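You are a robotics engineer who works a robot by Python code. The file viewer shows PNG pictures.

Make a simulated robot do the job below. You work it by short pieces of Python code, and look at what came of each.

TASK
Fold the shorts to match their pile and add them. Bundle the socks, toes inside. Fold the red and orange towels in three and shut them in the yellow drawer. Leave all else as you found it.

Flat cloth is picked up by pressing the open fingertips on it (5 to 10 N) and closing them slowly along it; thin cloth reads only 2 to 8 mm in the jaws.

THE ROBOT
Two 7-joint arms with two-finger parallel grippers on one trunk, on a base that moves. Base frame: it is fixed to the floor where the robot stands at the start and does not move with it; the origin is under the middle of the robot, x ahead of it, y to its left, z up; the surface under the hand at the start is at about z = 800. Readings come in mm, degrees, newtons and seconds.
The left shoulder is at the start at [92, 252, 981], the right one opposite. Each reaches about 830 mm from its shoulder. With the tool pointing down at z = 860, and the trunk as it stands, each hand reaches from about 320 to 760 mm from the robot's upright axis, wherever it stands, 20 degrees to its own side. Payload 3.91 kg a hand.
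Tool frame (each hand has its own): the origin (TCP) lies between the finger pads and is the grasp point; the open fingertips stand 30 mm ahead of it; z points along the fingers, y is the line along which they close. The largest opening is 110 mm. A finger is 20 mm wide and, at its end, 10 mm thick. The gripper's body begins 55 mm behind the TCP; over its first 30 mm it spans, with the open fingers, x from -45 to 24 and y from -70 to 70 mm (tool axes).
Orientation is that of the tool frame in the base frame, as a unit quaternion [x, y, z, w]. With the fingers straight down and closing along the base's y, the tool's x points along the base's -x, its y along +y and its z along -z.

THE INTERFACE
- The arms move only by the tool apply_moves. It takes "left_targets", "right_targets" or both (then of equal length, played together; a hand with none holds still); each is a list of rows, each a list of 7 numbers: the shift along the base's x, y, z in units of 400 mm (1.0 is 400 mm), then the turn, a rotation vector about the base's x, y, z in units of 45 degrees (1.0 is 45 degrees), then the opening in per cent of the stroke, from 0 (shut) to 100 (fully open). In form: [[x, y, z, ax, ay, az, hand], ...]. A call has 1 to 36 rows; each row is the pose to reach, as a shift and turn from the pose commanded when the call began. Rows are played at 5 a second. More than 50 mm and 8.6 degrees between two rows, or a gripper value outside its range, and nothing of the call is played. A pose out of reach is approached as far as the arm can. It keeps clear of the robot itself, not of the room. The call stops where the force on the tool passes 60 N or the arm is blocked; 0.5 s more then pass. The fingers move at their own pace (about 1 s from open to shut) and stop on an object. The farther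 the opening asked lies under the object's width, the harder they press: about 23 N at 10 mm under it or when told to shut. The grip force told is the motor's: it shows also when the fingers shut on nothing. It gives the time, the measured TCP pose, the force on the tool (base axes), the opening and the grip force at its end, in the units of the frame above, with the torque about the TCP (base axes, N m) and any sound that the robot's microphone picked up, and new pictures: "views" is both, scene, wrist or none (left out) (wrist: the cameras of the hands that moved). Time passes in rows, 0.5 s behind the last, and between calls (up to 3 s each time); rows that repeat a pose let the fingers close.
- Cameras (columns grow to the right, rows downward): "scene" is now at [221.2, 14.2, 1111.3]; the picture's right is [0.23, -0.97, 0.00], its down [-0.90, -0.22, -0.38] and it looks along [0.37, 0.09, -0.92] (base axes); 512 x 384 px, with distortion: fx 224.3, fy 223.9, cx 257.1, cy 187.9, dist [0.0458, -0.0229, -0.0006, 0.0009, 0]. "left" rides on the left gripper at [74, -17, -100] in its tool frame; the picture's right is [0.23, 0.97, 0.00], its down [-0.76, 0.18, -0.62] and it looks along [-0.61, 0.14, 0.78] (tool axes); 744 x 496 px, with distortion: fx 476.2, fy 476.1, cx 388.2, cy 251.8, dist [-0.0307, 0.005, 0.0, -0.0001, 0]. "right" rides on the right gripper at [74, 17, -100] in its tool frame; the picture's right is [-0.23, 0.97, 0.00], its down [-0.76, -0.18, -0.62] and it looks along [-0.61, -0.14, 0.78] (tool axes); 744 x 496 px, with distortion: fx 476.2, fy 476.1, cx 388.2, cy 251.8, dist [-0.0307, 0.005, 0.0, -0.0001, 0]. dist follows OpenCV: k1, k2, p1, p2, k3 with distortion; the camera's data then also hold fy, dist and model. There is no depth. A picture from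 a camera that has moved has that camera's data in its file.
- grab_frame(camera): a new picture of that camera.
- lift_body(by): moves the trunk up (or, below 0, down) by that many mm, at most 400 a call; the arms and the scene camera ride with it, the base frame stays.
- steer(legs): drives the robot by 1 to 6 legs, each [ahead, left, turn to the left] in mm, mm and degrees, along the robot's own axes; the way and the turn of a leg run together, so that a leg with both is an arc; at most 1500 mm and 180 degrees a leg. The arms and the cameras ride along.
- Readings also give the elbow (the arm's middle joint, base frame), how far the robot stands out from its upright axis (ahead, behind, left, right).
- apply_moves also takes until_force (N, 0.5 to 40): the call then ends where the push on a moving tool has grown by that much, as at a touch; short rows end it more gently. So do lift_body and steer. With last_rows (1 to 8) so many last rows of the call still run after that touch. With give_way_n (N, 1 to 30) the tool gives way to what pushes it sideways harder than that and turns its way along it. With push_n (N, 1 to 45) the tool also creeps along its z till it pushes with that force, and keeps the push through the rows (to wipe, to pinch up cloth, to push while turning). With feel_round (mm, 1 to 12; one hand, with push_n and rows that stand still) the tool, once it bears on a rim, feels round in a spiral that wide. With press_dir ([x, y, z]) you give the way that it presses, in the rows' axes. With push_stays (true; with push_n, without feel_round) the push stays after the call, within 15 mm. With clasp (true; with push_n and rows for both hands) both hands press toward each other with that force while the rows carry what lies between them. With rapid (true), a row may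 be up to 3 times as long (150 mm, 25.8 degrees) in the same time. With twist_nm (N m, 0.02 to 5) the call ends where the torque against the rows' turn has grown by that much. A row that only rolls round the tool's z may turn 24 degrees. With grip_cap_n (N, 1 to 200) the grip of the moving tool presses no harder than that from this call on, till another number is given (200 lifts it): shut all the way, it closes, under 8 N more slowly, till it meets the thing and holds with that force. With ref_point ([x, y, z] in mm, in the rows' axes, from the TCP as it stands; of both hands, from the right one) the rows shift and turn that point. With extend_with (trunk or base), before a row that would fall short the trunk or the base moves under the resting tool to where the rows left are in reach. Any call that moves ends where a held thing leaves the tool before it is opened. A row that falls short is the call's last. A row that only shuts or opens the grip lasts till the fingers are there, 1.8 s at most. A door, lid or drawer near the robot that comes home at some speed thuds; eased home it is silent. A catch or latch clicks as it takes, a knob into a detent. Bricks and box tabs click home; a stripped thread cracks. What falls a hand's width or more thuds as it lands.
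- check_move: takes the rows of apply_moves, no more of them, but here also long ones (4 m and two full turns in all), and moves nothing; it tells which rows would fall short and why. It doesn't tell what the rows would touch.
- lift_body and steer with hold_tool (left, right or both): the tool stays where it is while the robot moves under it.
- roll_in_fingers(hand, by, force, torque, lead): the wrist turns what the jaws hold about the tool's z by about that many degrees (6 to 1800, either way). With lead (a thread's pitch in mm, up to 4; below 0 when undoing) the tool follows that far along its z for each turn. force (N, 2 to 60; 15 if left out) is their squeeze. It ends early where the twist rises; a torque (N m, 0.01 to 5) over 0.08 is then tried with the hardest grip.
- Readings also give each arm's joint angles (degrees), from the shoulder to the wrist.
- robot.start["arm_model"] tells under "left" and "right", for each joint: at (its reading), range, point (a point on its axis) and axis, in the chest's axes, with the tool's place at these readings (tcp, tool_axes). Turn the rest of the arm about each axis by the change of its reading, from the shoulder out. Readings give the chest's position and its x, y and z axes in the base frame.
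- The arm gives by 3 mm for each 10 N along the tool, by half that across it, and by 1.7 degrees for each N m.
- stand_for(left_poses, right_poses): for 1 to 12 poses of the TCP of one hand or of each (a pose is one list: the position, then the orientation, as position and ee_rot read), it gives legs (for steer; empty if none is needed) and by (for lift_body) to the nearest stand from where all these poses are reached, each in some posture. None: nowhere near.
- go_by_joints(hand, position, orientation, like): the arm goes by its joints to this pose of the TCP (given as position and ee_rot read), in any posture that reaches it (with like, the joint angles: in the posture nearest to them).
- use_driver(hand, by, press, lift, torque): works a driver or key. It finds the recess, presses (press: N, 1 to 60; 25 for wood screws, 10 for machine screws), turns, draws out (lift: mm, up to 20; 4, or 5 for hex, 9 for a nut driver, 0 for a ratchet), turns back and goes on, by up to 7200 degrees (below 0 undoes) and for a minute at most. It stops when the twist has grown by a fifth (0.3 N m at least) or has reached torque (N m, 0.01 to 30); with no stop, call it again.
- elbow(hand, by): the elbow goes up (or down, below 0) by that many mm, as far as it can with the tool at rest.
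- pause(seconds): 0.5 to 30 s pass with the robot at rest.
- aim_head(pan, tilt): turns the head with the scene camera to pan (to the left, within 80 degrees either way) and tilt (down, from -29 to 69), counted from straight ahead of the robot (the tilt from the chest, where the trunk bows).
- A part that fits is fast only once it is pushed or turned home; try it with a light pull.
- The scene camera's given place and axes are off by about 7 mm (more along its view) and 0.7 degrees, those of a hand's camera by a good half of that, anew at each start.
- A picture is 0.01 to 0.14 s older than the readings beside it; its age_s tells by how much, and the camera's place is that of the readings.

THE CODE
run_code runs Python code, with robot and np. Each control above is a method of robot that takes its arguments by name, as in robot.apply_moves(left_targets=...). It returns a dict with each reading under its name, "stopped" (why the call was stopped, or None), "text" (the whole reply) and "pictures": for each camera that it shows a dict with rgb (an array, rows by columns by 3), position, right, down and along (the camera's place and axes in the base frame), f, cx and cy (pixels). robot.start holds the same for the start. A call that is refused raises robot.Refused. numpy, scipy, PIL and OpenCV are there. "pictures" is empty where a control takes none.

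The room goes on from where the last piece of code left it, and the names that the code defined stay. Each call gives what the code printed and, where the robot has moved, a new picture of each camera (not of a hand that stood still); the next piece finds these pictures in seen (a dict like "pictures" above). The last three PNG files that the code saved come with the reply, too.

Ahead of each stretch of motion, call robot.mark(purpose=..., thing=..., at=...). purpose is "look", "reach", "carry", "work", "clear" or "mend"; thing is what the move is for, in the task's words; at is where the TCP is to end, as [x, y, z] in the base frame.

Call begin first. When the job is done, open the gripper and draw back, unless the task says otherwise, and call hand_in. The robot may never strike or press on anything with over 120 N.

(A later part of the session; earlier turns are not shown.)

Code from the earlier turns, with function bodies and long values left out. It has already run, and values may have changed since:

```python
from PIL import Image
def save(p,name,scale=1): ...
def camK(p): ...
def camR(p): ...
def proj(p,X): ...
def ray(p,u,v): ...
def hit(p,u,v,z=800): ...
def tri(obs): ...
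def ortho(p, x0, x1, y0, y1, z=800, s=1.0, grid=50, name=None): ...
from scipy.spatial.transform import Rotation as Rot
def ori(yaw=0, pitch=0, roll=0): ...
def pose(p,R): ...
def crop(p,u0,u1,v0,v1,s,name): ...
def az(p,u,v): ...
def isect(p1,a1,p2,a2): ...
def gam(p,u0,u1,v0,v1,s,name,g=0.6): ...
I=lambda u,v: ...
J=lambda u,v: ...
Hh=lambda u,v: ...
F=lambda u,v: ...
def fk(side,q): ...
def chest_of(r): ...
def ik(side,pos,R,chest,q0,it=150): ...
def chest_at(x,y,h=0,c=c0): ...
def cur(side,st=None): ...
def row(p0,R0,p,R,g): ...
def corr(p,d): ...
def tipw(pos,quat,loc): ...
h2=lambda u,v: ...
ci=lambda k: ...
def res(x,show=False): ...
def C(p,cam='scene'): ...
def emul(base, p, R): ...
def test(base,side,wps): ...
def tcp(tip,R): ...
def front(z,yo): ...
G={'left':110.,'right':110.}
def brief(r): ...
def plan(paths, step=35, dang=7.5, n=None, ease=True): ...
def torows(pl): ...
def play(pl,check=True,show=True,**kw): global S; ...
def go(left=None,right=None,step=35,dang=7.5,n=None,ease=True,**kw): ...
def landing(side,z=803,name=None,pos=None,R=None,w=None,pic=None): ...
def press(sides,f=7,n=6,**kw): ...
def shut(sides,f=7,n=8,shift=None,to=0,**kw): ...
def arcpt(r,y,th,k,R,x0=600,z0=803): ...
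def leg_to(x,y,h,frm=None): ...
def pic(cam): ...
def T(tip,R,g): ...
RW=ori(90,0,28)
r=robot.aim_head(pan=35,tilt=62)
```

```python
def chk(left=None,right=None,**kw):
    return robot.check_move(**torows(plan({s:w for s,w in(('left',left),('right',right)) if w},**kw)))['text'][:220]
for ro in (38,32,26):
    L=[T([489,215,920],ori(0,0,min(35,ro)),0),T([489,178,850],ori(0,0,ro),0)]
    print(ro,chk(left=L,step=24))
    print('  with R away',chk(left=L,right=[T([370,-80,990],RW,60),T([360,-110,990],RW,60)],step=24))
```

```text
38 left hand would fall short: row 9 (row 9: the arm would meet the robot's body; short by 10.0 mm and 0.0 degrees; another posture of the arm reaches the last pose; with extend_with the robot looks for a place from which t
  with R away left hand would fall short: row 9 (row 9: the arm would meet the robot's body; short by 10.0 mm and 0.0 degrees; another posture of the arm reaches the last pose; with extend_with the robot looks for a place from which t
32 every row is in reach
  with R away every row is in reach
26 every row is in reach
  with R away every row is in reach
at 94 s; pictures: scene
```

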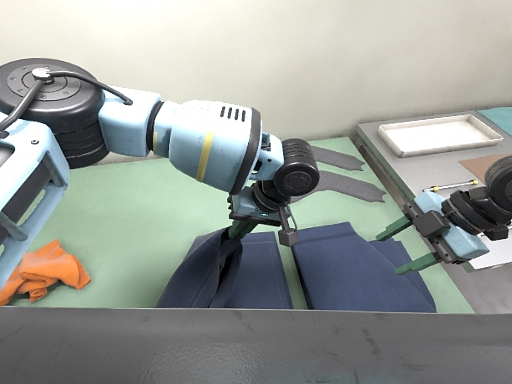

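```python
go(left=[T([489,215,920],ori(0,0,32),0),T([489,178,850],ori(0,0,32),0)],step=24)
Image.fromarray((255*(robot.grab_frame(camera='right')['pictures']['right']['rgb']/255)**.6).astype(np.uint8)).save('a.png')
gam(robot.grab_frame(camera='scene')['pictures']['scene'],100,340,160,310,6,'b.png',0.5)
ortho(pic('scene'),400,700,0,550,z=815,s=2,name='c.png',grid=50);
```

```text
L p[489.0, 161.6, 876.5] F[0.0, 0.5, -0.7] T[0.08, 0.01, 0.01] w10.3 g19.5 el[466.1, 339.0, 1168.9] q[94, -16, -117, 63, 93, -96, 91]
R p[384.5, -43.7, 1011.4] F[0.1, 0.0, -0.3] T[-0.01, 0.03, 0.02] w58.4 g0.2 el[142.2, -317.0, 1226.0] q[101, 77, -99, 130, 105, -64, -54]
left joints allow a turn about the tool's z of: [260.0, -80.0]
t=96.1 base[119.3, 267.4, -10.5] chest[123.0, 265.6, 1239.9]
at 96 s; pictures: scene, left, a.png, b.png, c.png
```

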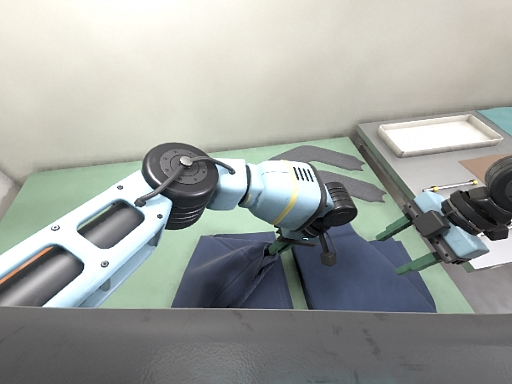

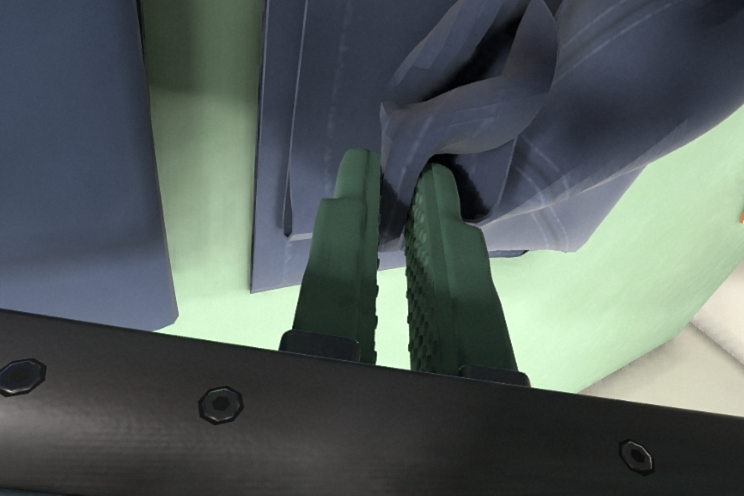

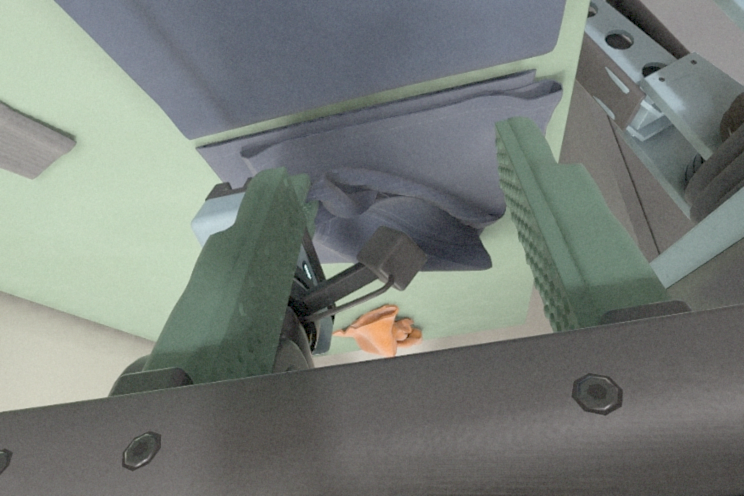

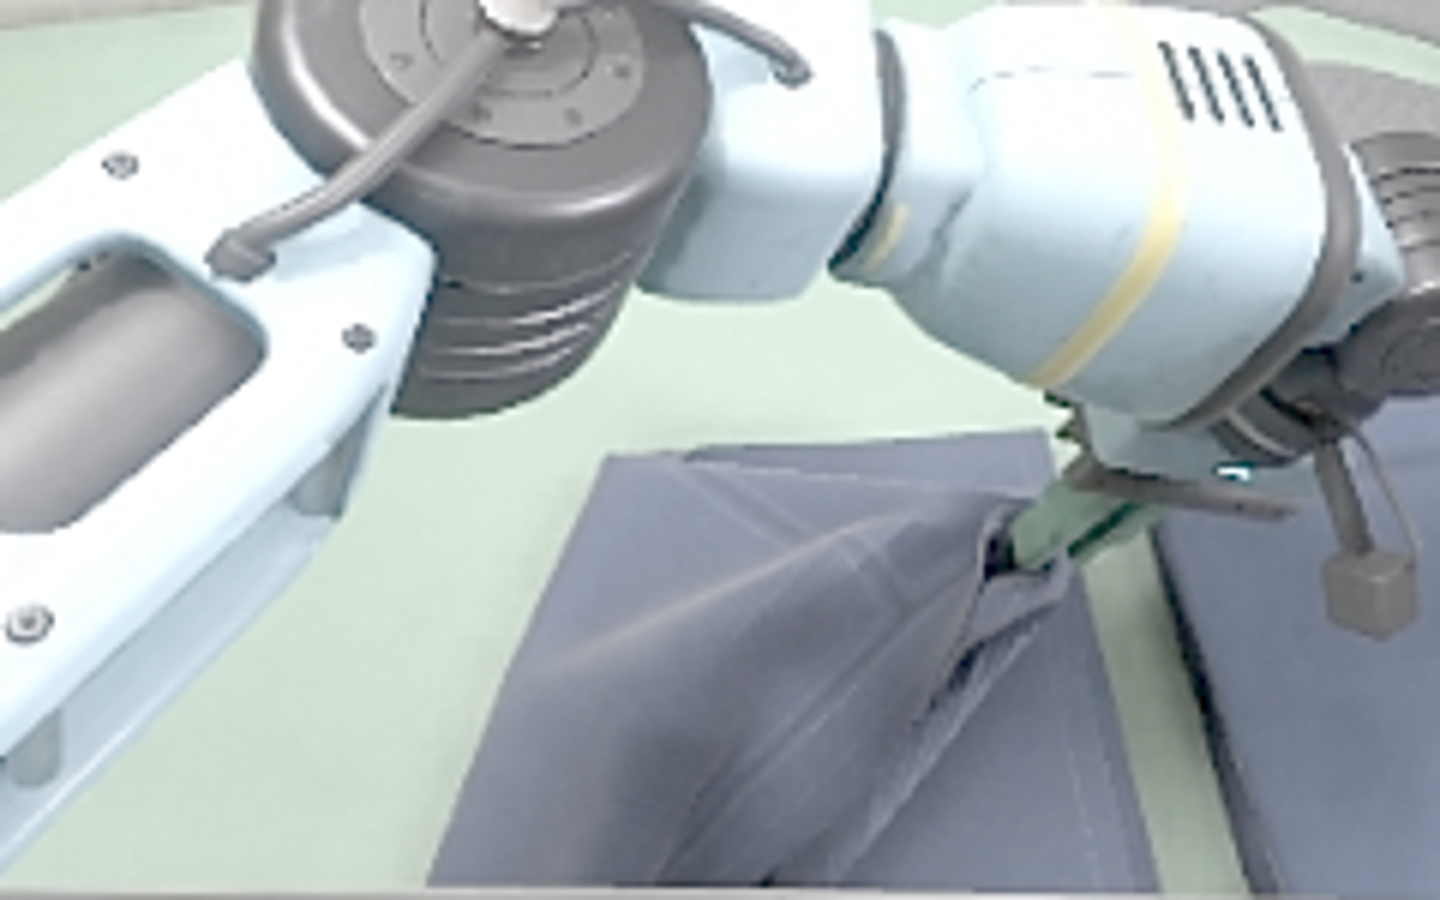

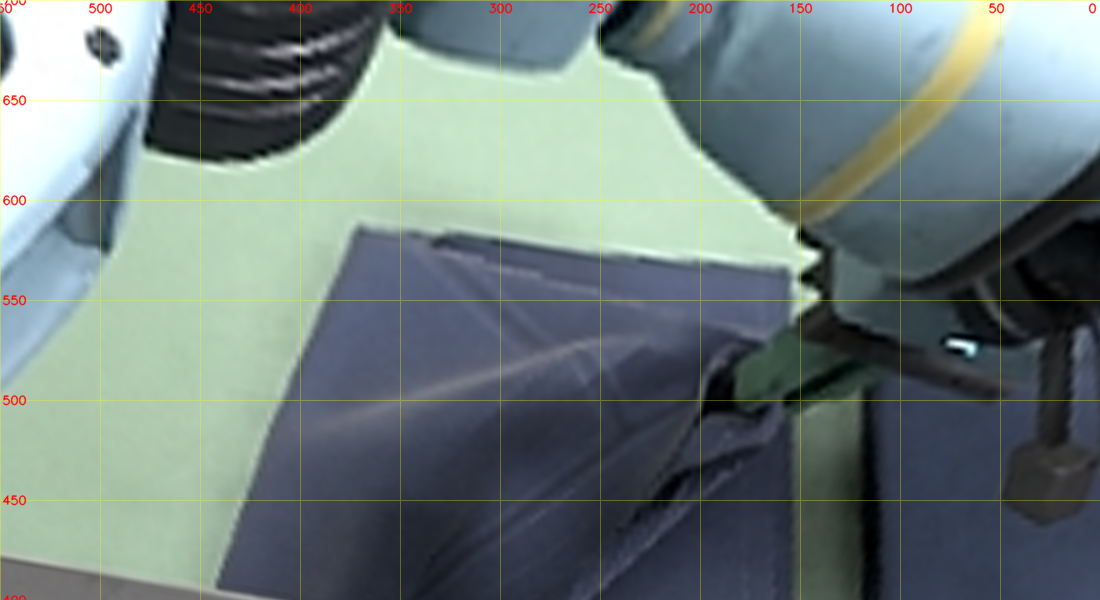

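```python
robot.mark(purpose="mend",thing="shorts, skewed cross fold",at=[490,583,845])
go(left=[T([489,225,930],ori(0,0,30),0),T([490,350,1015],ori(0,0,16),0),T([492,470,985],ori(0,0,3),0),T([492,555,900],ori(0,0,-6),0),T([490,587,822],ori(0,0,-6),0)],step=32)
Image.fromarray((255*(robot.grab_frame(camera='right')['pictures']['right']['rgb']/255)**.6).astype(np.uint8)).save('a.png')
gam(robot.grab_frame(camera='scene')['pictures']['scene'],40,340,160,310,5,'b.png',0.5)
```

```text
L p[489.6, 589.9, 851.1] F[-0.2, -0.5, 0.8] T[-0.03, 0.0, 0.0] w10.5 g20.8 el[327.0, 811.9, 1206.0] q[93, 79, -117, 120, 71, -55, 55]
R p[384.4, -44.0, 1011.4] F[-0.1, 0.0, -0.3] T[0.01, 0.01, 0.01] w58.4 g0.1 el[142.1, -317.1, 1226.9] q[101, 77, -99, 130, 105, -64, -54]
left joints allow a turn about the tool's z of: [230.0, -110.0]
t=101.1 base[119.3, 267.3, -10.5] chest[122.6, 265.2, 1240.2]
at 101 s; pictures: scene, left, a.png, b.png
```

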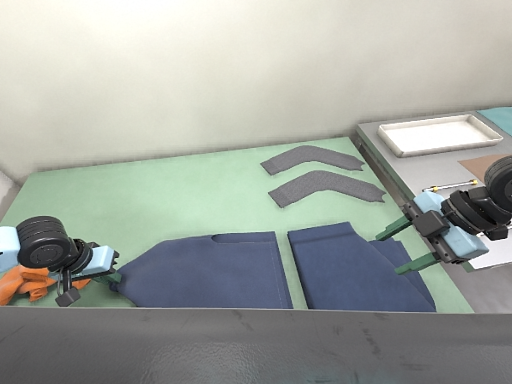

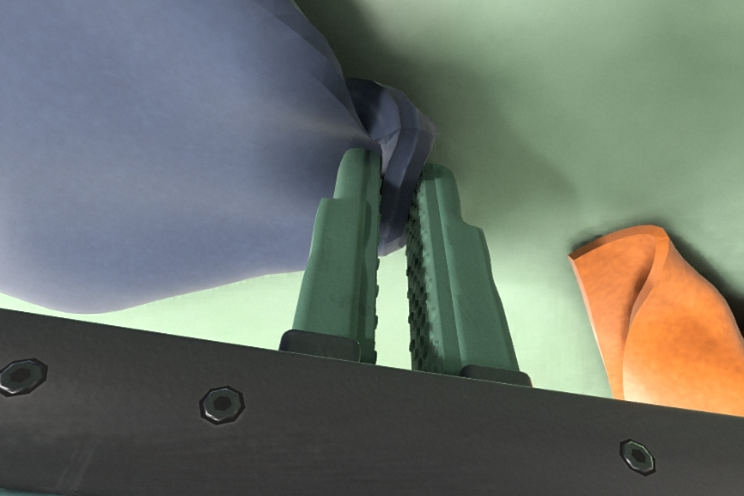

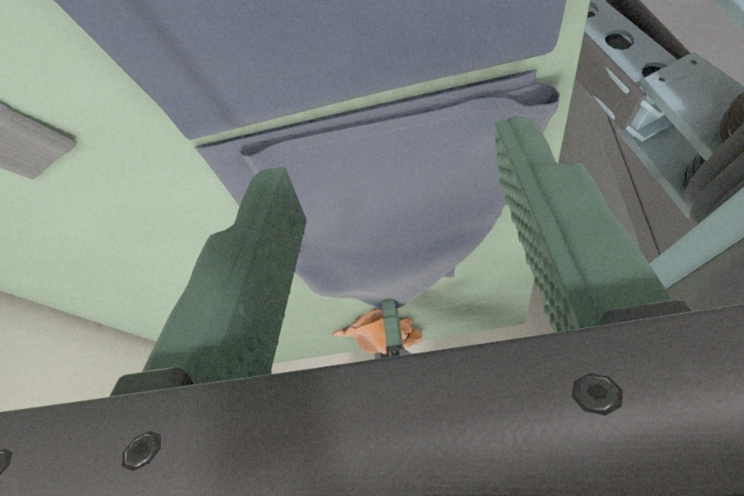

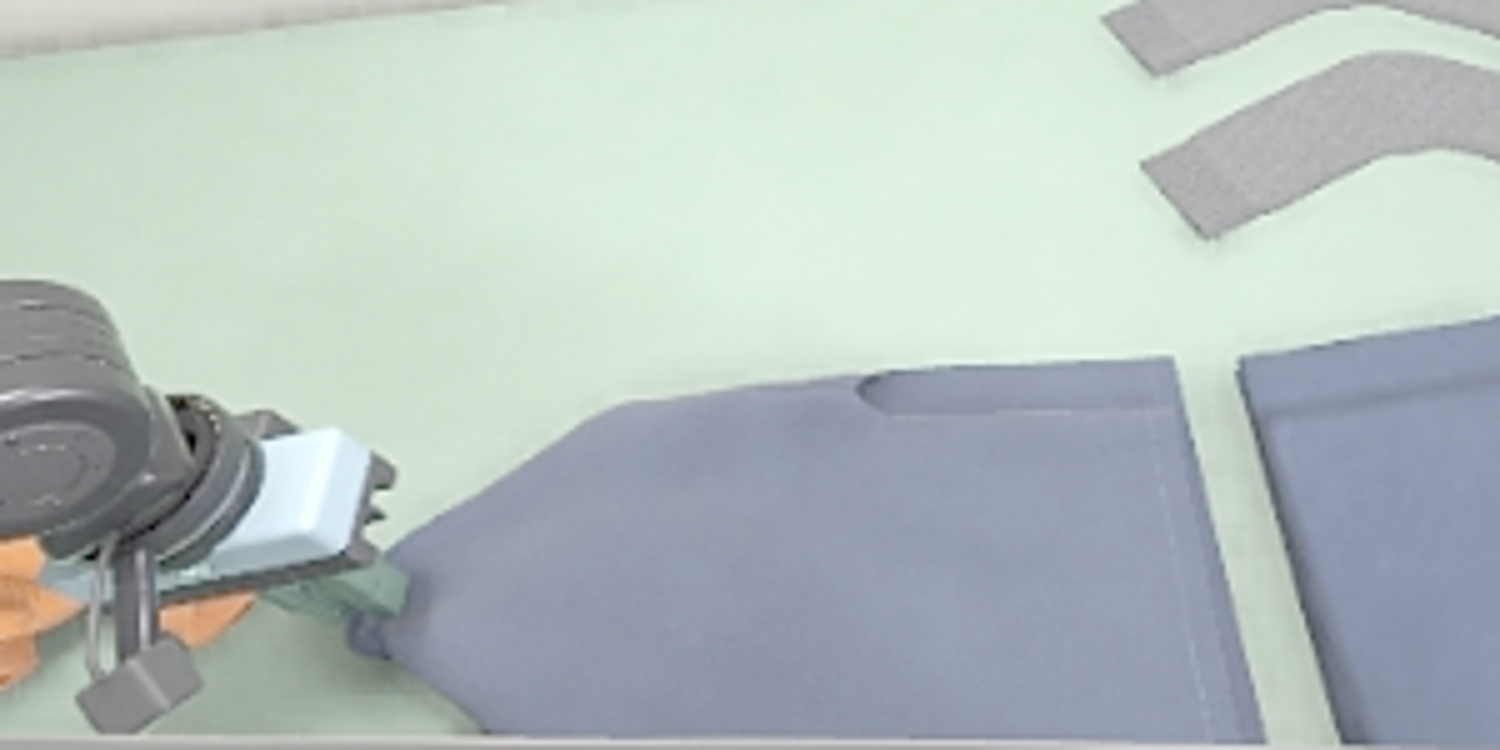

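```python
robot.mark(purpose="mend",thing="shorts, tucked waist corners",at=[490,500,1000])
go(left=[T([490,570,890],ori(0,0,0),0),T([490,505,975],ori(0,0,12),0)],step=30)
r=robot.aim_head(pan=22,tilt=42)
Image.fromarray((255*(robot.grab_frame(camera='right')['pictures']['right']['rgb']/255)**.6).astype(np.uint8)).save('a.png')
gam(r['pictures']['scene'],60,380,120,360,4,'b.png',0.5)
gam(robot.grab_frame(camera='left')['pictures']['left'],0,744,0,400,2,'c.png',0.55)
```

```text
L p[490.1, 498.9, 1004.8] F[-0.1, 0.1, -0.7] T[-0.04, 0.0, -0.01] w10.3 g20.5 el[415.9, 752.8, 1254.1] q[113, 62, -110, 133, 83, -90, 82]
R p[384.7, -44.1, 1011.1] F[-0.1, 0.1, -0.3] T[-0.01, 0.01, 0.01] w58.4 g0.1 el[141.9, -317.0, 1226.1] q[101, 77, -99, 130, 105, -64, -54]
left joints allow a turn about the tool's z of: [250.0, -90.0]
t=103.4 base[119.3, 267.3, -10.5] chest[123.5, 264.9, 1239.8]
at 105 s; pictures: scene, left, a.png, b.png, c.png
```

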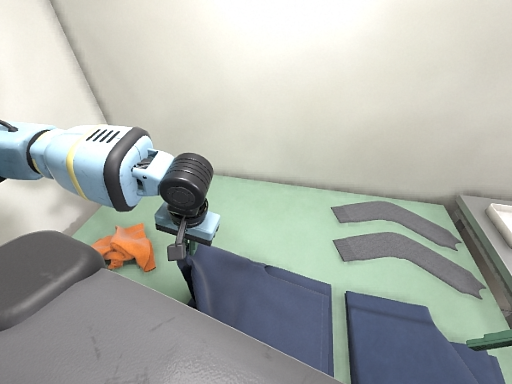

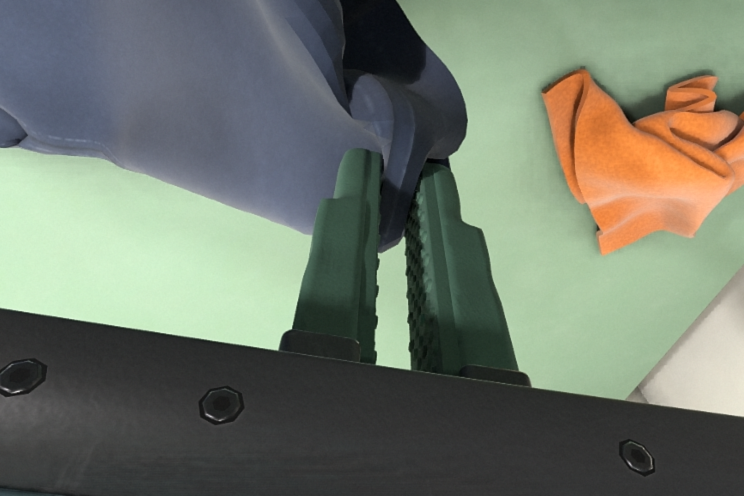

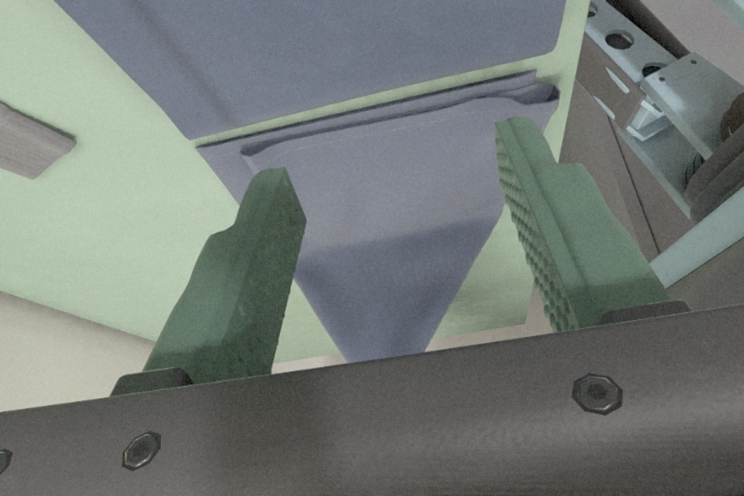

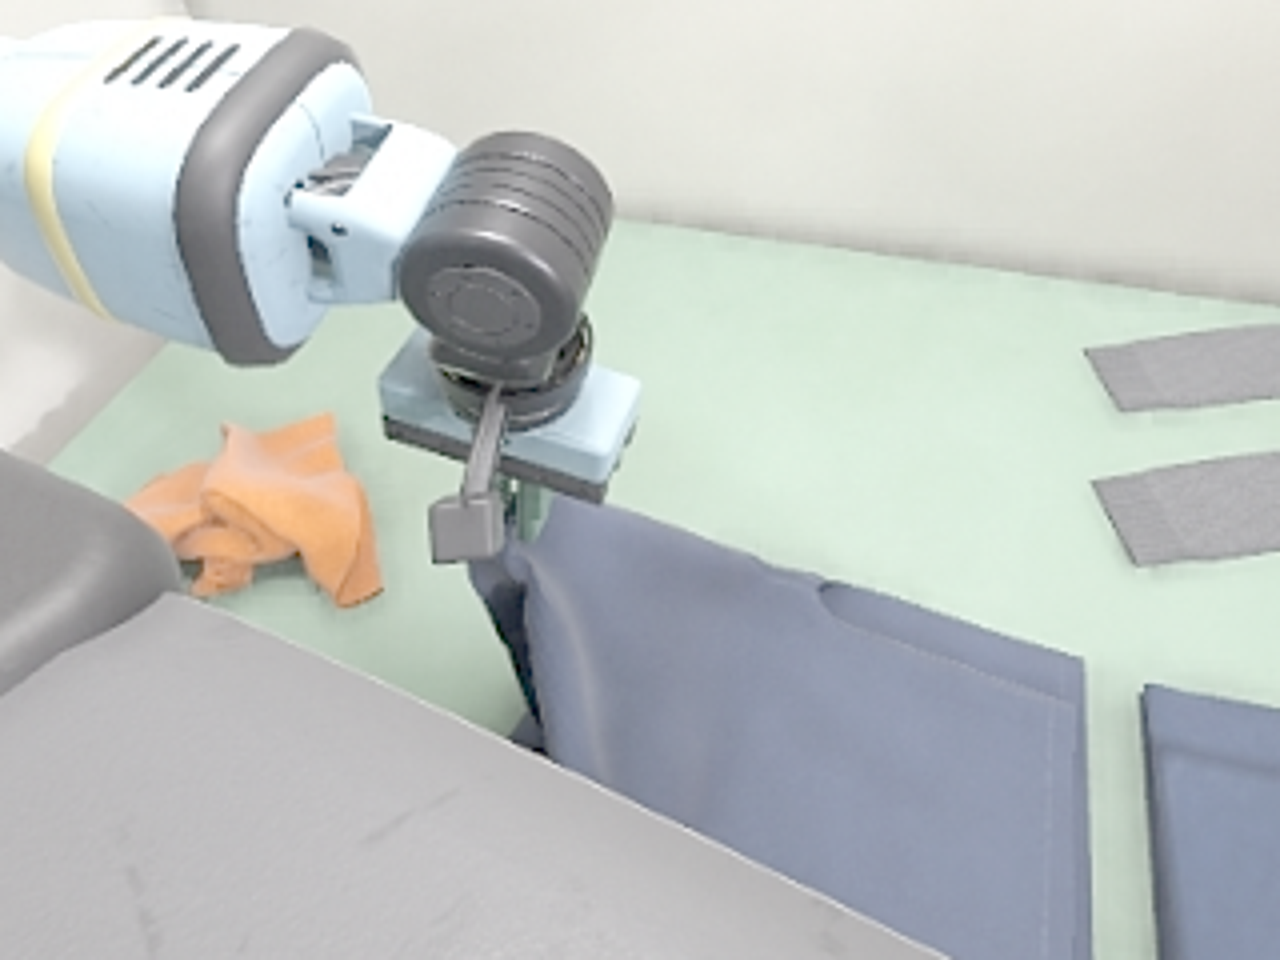

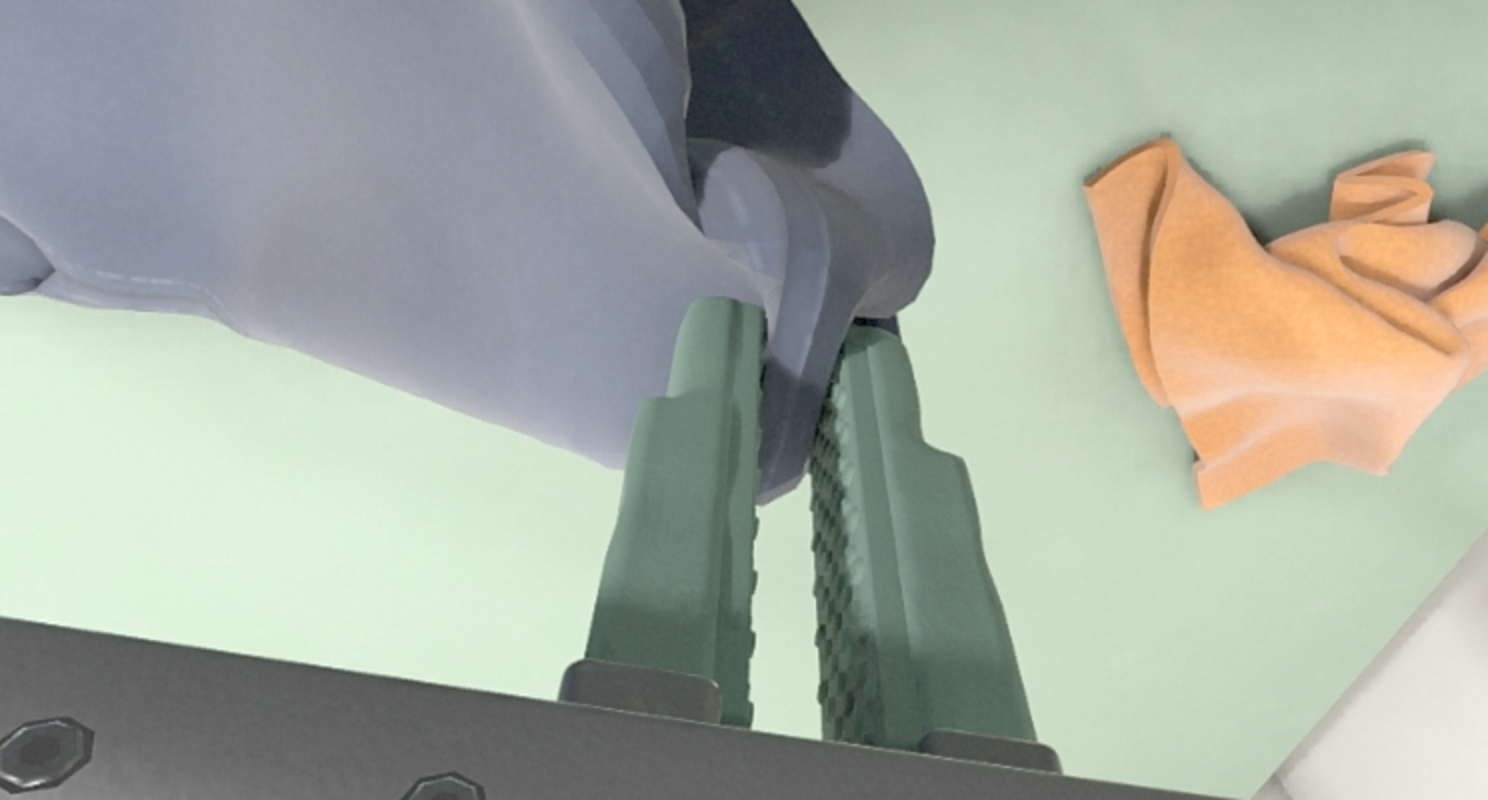

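```python
A=[T([490,525,900],ori(0,0,6),0),T([490,530,845],ori(0,0,0),0)]
for z,x,pit in ((1265,430,0),(1265,450,15),(1265,480,25),(1265,520,35)):
    L=[T([515,180,805],ori(-180),40),T([510,260,1000],ori(-170),0),T([x+40,360,1200],ori(-120,pit*.7),0),T([x,420,z],ori(-90,pit),0),T([x+250,420,1000],ori(-90,10),0)]
    R=[T([305,180,805],ori(0),40),T([330,240,1000],ori(10),0),T([x-40,200,1200],ori(60,pit*.7),0),T([x,210,z],ori(90,pit),0),T([x+250,210,1000],ori(90,10),0)]
    L=[T([500,400,900],ori(-90),40)]+L; R=[T([340,80,900],ori(45),40)]+R
    print(z,x,pit,robot.check_move(left_targets=[row(*cur('left'),*w) for w in L],right_targets=[row(*cur('right'),*w) for w in R])['text'][:420])
```

```text
1265 430 0 every row is in reach
1265 450 15 every row is in reach
1265 480 25 every row is in reach
1265 520 35 right hand would fall short: row 6 (row 6: the arm would meet the robot's body; short by 27.0 mm and 2.0 degrees; no clear posture reaches the last pose from here; it does with the base 100.0 mm ahead and 0.0 to the left; it does with the tool turned by [0.0, -30.0, 0.0] degrees about the base axes; with extend_with the robot looks for a place from which the rows are in reach)
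at 105 s; pictures: scene
```

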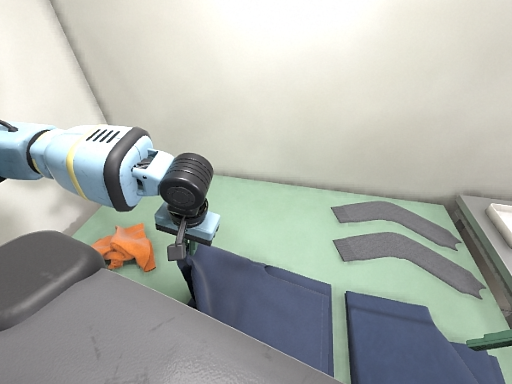

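```python
robot.mark(purpose="mend",thing="shorts, set the waist down",at=[490,525,872])
go(left=[T([490,525,905],ori(0,0,6),0),T([490,525,842],ori(0,0,0),0)],step=35,show=False)
play({'left':[T([490,525,842],ori(0),45)]*2},check=False,show=False)
robot.mark(purpose="reach",thing="shorts, hems",at=[518,175,880])
RL=ori(-180,0,5);RR=ori(0,0,5)
go(left=[T([492,515,905],ori(-12),55),T([505,350,930],ori(-100),58),T([518,178,850],RL,58)],
   right=[T([375,-15,975],ori(80,0,25),58),T([335,90,930],ori(38,0,14),58),T([308,178,850],RR,58)],step=42,dang=8.2)
ortho(pic('right'),230,480,80,280,z=805,s=4,name='a.png',grid=25)
ortho(pic('left'),380,630,80,280,z=805,s=4,name='b.png',grid=25);
```

```text
Traceback (most recent call last):
  File "code47", line 7, in <module>
    go(left=[T([492,515,905],ori(-12),55),T([505,350,930],ori(-100),58),T([518,178,850],RL,58)],
    ~~^^^^^^^^^^^^^^^^^^^^^^^^^^^^^^^^^^^^^^^^^^^^^^^^^^^^^^^^^^^^^^^^^^^^^^^^^^^^^^^^^^^^^^^^^^
  File "code24", line 51, in go
    return play(plan({s:w for s,w in(('left',left),('right',right)) if w},step,dang,n,ease),**kw)
  File "code24", line 43, in play
    if 'fall short' in t: raise RuntimeError(t)
                          ^^^^^^^^^^^^^^^^^^^^^
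RuntimeError: left hand would fall short: row 25 (row 25: joint 6, 7 at its end (1 is at the shoulder); short by 2.0 mm and 72.0 degrees; another posture of the arm reaches the last pose; with extend_with the robot looks for a place from which the rows are in reach)
at 107 s; pictures: scene, left
```

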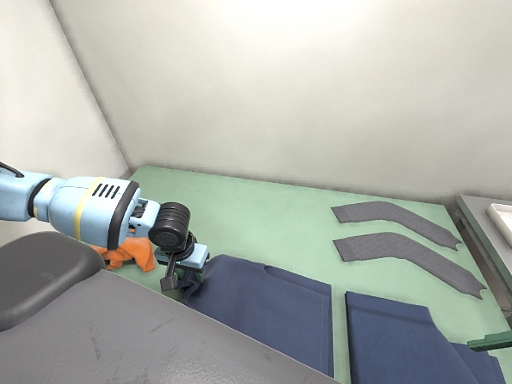

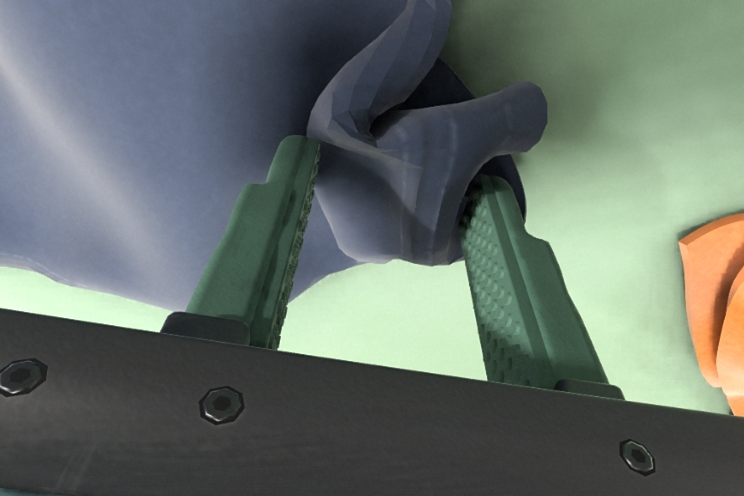

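```python
def torows(pl):
    out={}
    for s,w in pl.items():
        rows=[];prev=np.zeros(3)
        for p,R,g in w:
            r_=row(*cur(s),p,R,g); v=np.array(r_[3:6]); n=np.linalg.norm(v)
            if n>1e-6:
                alt=v*(1-8/n)
                if np.linalg.norm(alt-prev)<np.linalg.norm(v-prev): v=alt
            prev=v; r_[3:6]=[float(x) for x in v]; rows.append(r_)
        out[s+'_targets']=rows
    return out
RL=ori(-178,0,5)
go(left=[T([492,515,905],ori(-12),65),T([505,350,930],ori(-100),60),T([518,178,850],RL,58)],
   right=[T([375,-15,975],ori(80,0,25),58),T([335,90,930],ori(38,0,14),58),T([308,178,850],RR,58)],step=42,dang=8.2)
ortho(pic('right'),230,480,80,280,z=805,s=4,name='a.png',grid=25)
ortho(pic('left'),380,630,80,280,z=805,s=4,name='b.png',grid=25);
```

```text
L p[517.9, 176.0, 880.6] F[-0.4, 0.1, 0.2] T[-0.03, -0.06, -0.01] w59.4 g0.0 el[512.1, 442.9, 1190.8] q[98, 3, -112, 86, 86, -72, -83]
R p[308.2, 175.6, 879.6] F[0.1, 0.3, -0.3] T[-0.03, 0.01, 0.02] w58.4 g0.1 el[361.0, -143.0, 1098.8] q[80, 24, -107, 134, 55, -83, 105]
left joints allow a turn about the tool's z of: [80.0, -280.0]
right joints allow a turn about the tool's z of: [100.0, -250.0]
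t=112.2 base[119.3, 267.4, -10.5] chest[123.5, 265.2, 1238.9]
at 112 s; pictures: scene, right, left, a.png, b.png
```

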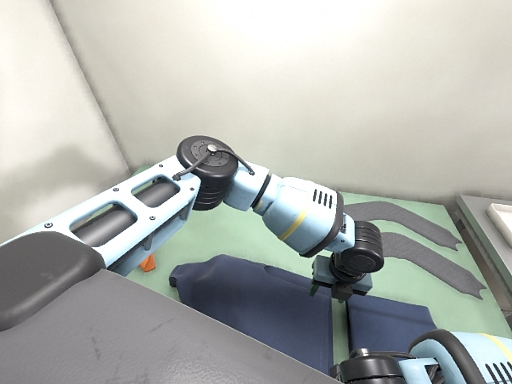

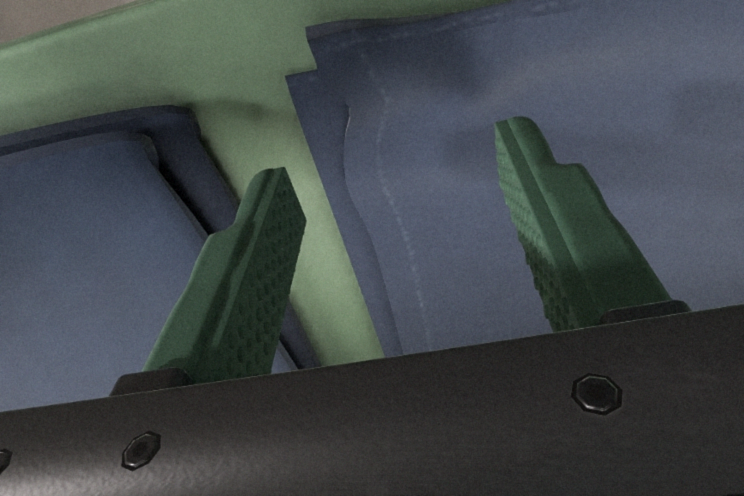

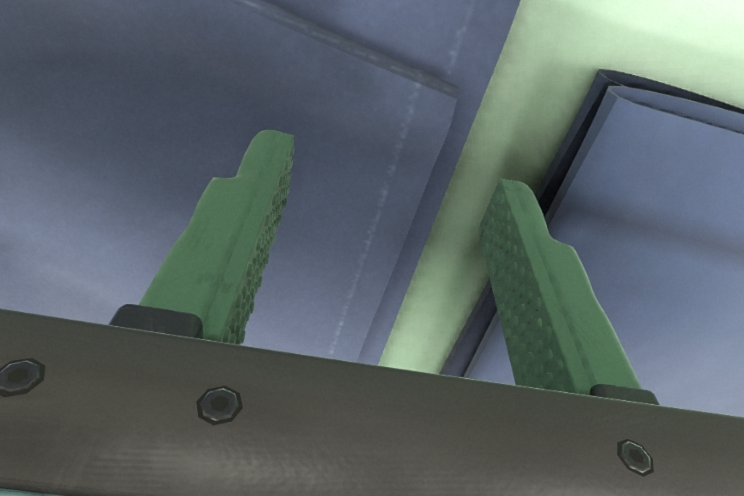

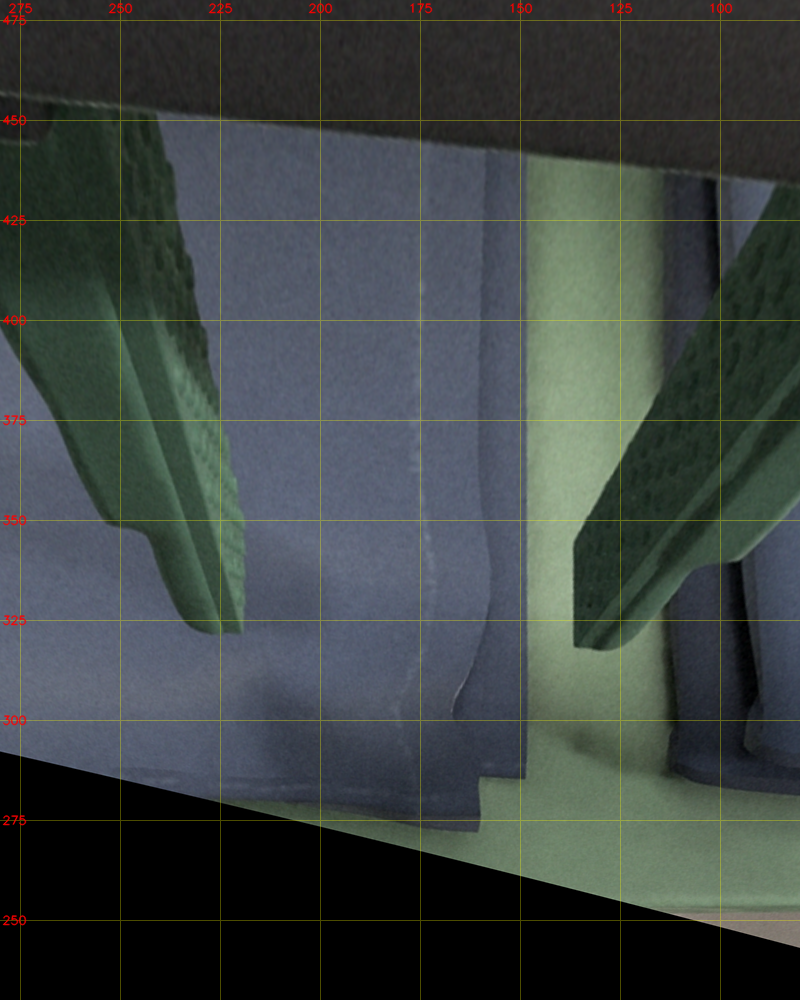

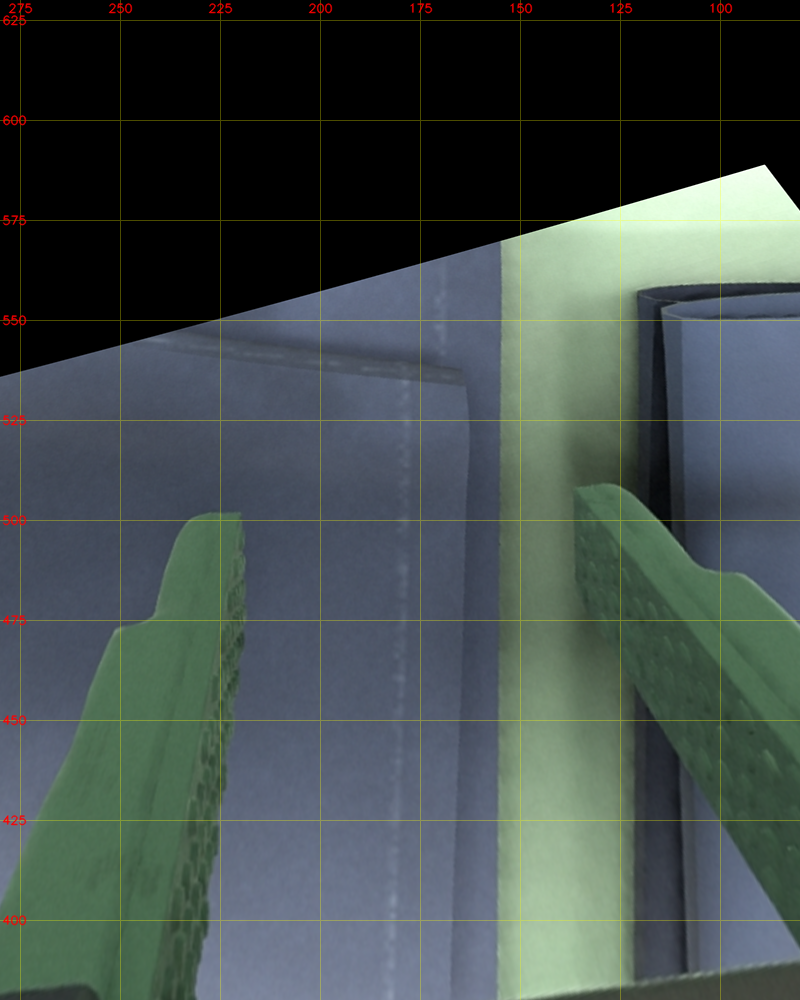

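```python
def tip(s):
    p,R=cur(s); return p+30*R.apply([0,0,1])
def tilted(R,d,ang):
    # lean the fingers toward horizontal direction d by ang degrees
    d=np.array([d[0],d[1],0.]); d/=np.linalg.norm(d)
    return Rot.from_rotvec(np.cross([0,0,-1],d)*np.radians(ang))*R
def scoop(spec,f=8,n=9,h=5.,wend=10,keep=1.,**kw):
    # spec: {side: direction from outer to inner finger}; inner finger stays, outer one stays down on the table
    pl={}
    for s,d in spec.items():
        d=np.array([d[0],d[1],0.]);d/=np.linalg.norm(d); t0=tip(s);R=cur(s)[1];w0=G[s]; a0=np.degrees(np.arcsin(h/(w0+10))); L=[]
        for i in range(1,n+1):
            w=w0*(1-i/n); we=max(w,wend); a=np.degrees(np.arcsin(h/(we+10)))-a0
            L.append(T(t0+d*keep*(w0-we)/2,tilted(R,d,a),w))
        pl[s]=L+[L[-1]]
    return play(pl,check=False,push_n=f,**kw)
robot.mark(purpose="reach",thing="shorts, hems",at=[517,200,835])
go(left=[T([517,180,813],ori(-180,0,4.5),58)],right=[T([308,173,813],ori(0,0,4.5),58)],n=3,show=False)
press(['left','right'],f=8,n=5)
```

```text
L p[516.8, 177.8, 832.4] F[0.2, 1.0, 11.0] T[-0.27, -0.04, -0.01] w59.0 g0.0 el[505.0, 440.0, 1160.0] q[93, 2, -115, 82, 82, -68, -86]
R p[307.5, 171.4, 832.1] F[0.9, -0.6, 6.3] T[-0.24, -0.06, 0.0] w58.4 g0.1 el[347.1, -145.0, 1076.9] q[76, 24, -111, 129, 49, -79, 101]
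left joints allow a turn about the tool's z of: [80.0, -290.0]
right joints allow a turn about the tool's z of: [130.0, -310.0]
t=114.7 base[119.3, 267.4, -10.5] chest[123.1, 265.7, 1239.2]
at 115 s; pictures: scene, right, left
```

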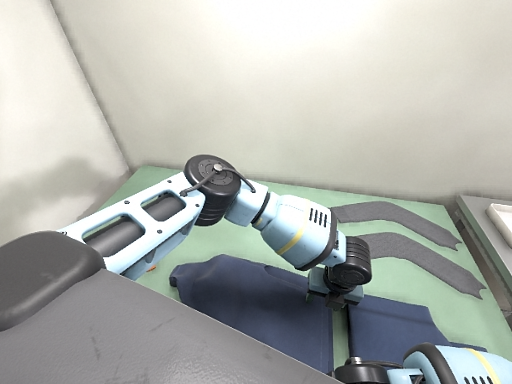

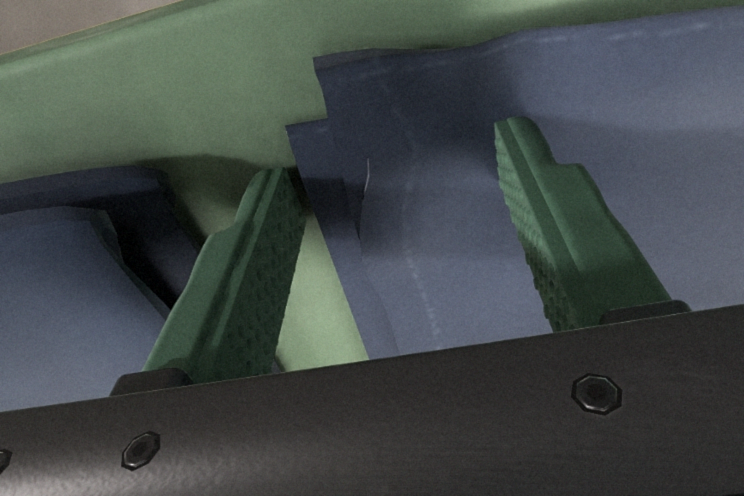

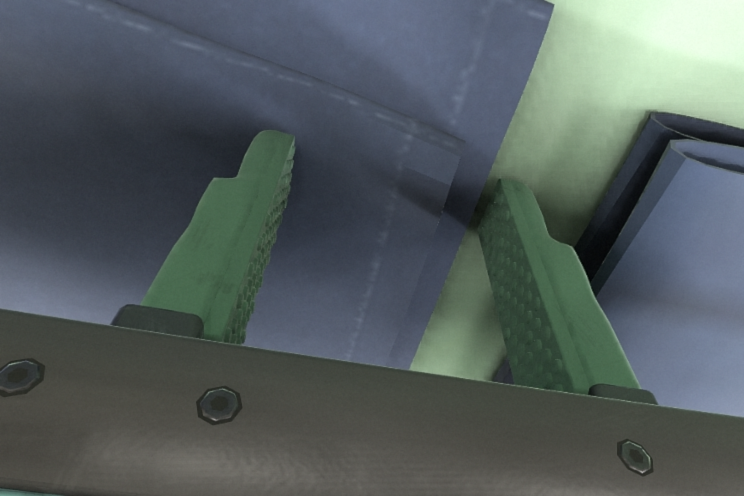

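```python
scoop({'left':[0,1],'right':[0,1]},f=8,h=5.2)
landing('right',800,'a.png',pic=robot.grab_frame(camera='right')['pictures']['right']);landing('left',800,'b.png',pic=robot.grab_frame(camera='left')['pictures']['left']);
```

```text
L p[516.5, 194.1, 832.3] F[-0.8, -2.1, 9.7] T[-0.01, 0.04, -0.03] w7.1 g21.2 el[500.0, 418.1, 1160.0] q[93, -2, -116, 77, 85, -77, -87]
R p[307.4, 188.1, 832.0] F[-1.2, -3.9, 7.1] T[-0.14, -0.02, -0.05] w9.9 g23.0 el[327.0, -163.6, 1068.2] q[73, 29, -109, 130, 45, -69, 98]
left joints allow a turn about the tool's z of: [80.0, -260.0]
right joints allow a turn about the tool's z of: [130.0, -320.0]
t=117.4 base[119.3, 267.3, -10.5] chest[122.6, 264.9, 1238.9]
at 117 s; pictures: scene, right, left, a.png, b.png
```

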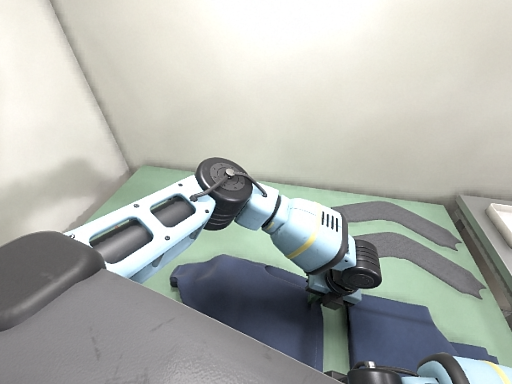

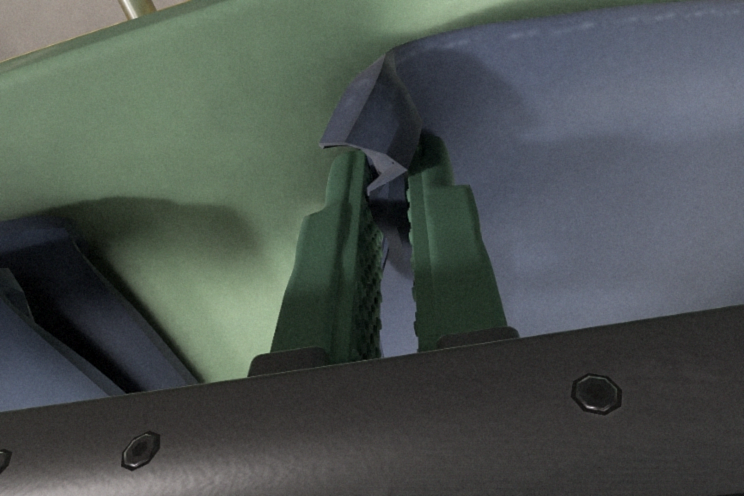

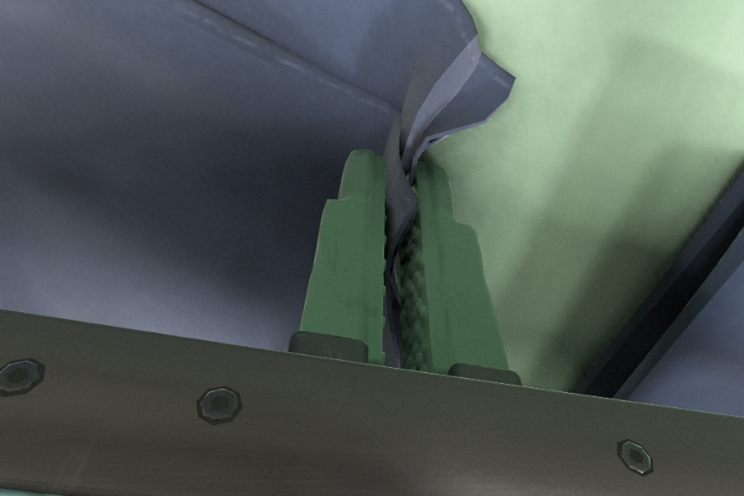

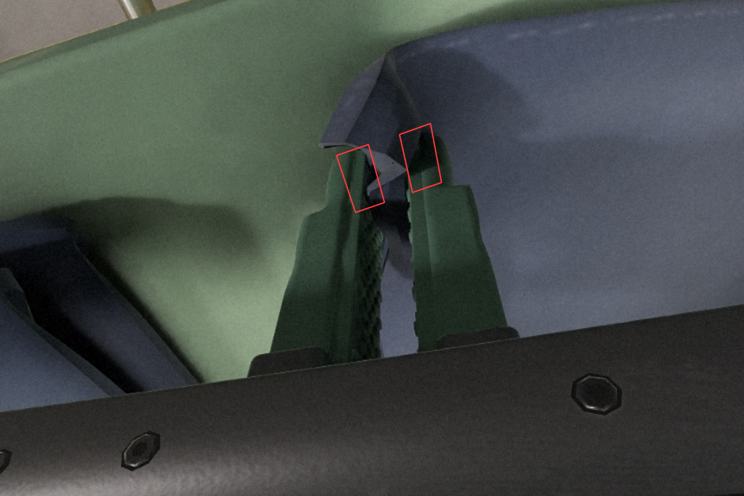

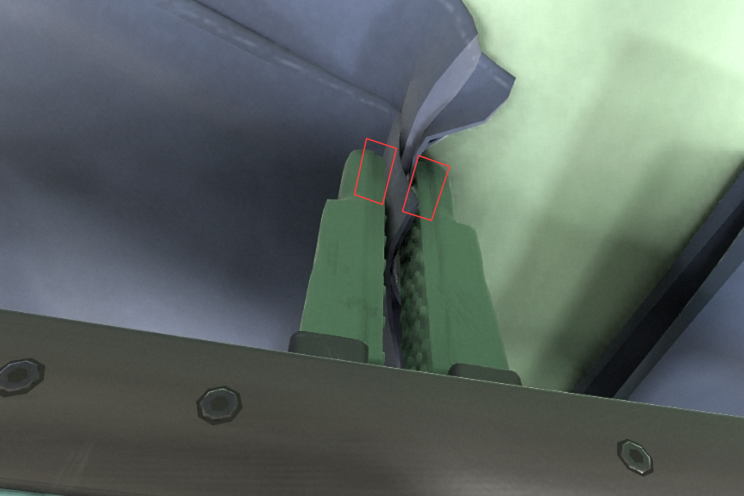

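```python
def pair(mid,ang,half,tilt=0,g=0,lyaw=-180,ryaw=0):
    # ang 0: left hand on the +x side; ang 90: left hand on the +y side. tilt leans the fingers toward ang+90
    a=np.radians(ang); u=np.array([np.cos(a),np.sin(a),0]); d=[-u[1],u[0]]
    m=np.array(mid,float)
    return T(m+half*u,tilted(ori(lyaw+ang),d,tilt),g),T(m-half*u,tilted(ori(ryaw+ang),d,tilt),g)
def gopair(ws,**kw): return go(left=[w[0] for w in ws],right=[w[1] for w in ws],**kw)
robot.mark(purpose="work",thing="shorts, hang straight by the hems",at=[525,280,1080])
gopair([pair([412,208,850],0,104,13),pair([420,240,950],0,103.5,8),pair([432,285,1050],4,103.5,3)],step=32)
r=robot.aim_head(pan=8,tilt=42)
gam(r['pictures']['scene'],100,420,100,360,4,'a.png',0.5)
```

```text
Traceback (most recent call last):
  File "code51", line 9, in <module>
    gopair([pair([412,208,850],0,104,13),pair([420,240,950],0,103.5,8),pair([432,285,1050],4,103.5,3)],step=32)
    ~~~~~~^^^^^^^^^^^^^^^^^^^^^^^^^^^^^^^^^^^^^^^^^^^^^^^^^^^^^^^^^^^^^^^^^^^^^^^^^^^^^^^^^^^^^^^^^^^^^^^^^^^^^
  File "code51", line 7, in gopair
    def gopair(ws,**kw): return go(left=[w[0] for w in ws],right=[w[1] for w in ws],**kw)
                                ~~^^^^^^^^^^^^^^^^^^^^^^^^^^^^^^^^^^^^^^^^^^^^^^^^^^^^^^^
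  File "code24", line 51, in go
    return play(plan({s:w for s,w in(('left',left),('right',right)) if w},step,dang,n,ease),**kw)
  File "code24", line 43, in play
    if 'fall short' in t: raise RuntimeError(t)
                          ^^^^^^^^^^^^^^^^^^^^^
RuntimeError: right hand would fall short: row 9, 10, 11 (row 9: the arm would meet the robot's body; short by 10.0 mm and 1.0 degrees; no clear posture reaches the last pose from here; it does with the base -71.0 mm ahead and 71.0 to the left; it does with the tool turned by [-11.0, 10.0, 1.0] degrees about the base axes; with extend_with the robot looks for a place from which the rows are in reach)
at 117 s; pictures: scene
```

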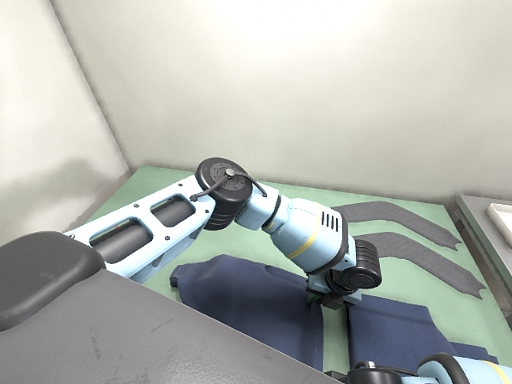

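```python
W1=[pair([414,208,850],0,104,13),pair([445,240,950],8,103.5,8),pair([490,280,1050],25,103.5,3)]
W2=[pair([505,310,1160],50,103.5,0),pair([480,325,1250],75,103.5,-5),pair([455,330,1275],90,103.5,-10)]
print(chk(left=[w[0] for w in W1+W2],right=[w[1] for w in W1+W2]))
gopair(W1,step=32)
r=robot.aim_head(pan=8,tilt=42)
gam(r['pictures']['scene'],100,420,100,360,4,'a.png',0.5)
```

```text
every row is in reach
L p[584.8, 324.8, 1076.8] F[-0.1, 0.1, -0.9] T[0.0, 0.03, -0.05] w6.7 g20.3 el[499.9, 609.1, 1296.2] q[117, 32, -101, 102, 101, -87, -76]
R p[397.6, 236.0, 1078.9] F[0.1, 0.3, -0.9] T[-0.02, -0.02, 0.01] w8.8 g21.5 el[418.9, -80.0, 1229.0] q[102, 11, -82, 120, 93, -94, 74]
left joints allow a turn about the tool's z of: [90.0, -260.0]
right joints allow a turn about the tool's z of: [100.0, -240.0]
t=120.2 base[119.3, 267.3, -10.5] chest[123.3, 265.2, 1239.1]
at 121 s; pictures: scene, right, left, a.png
```

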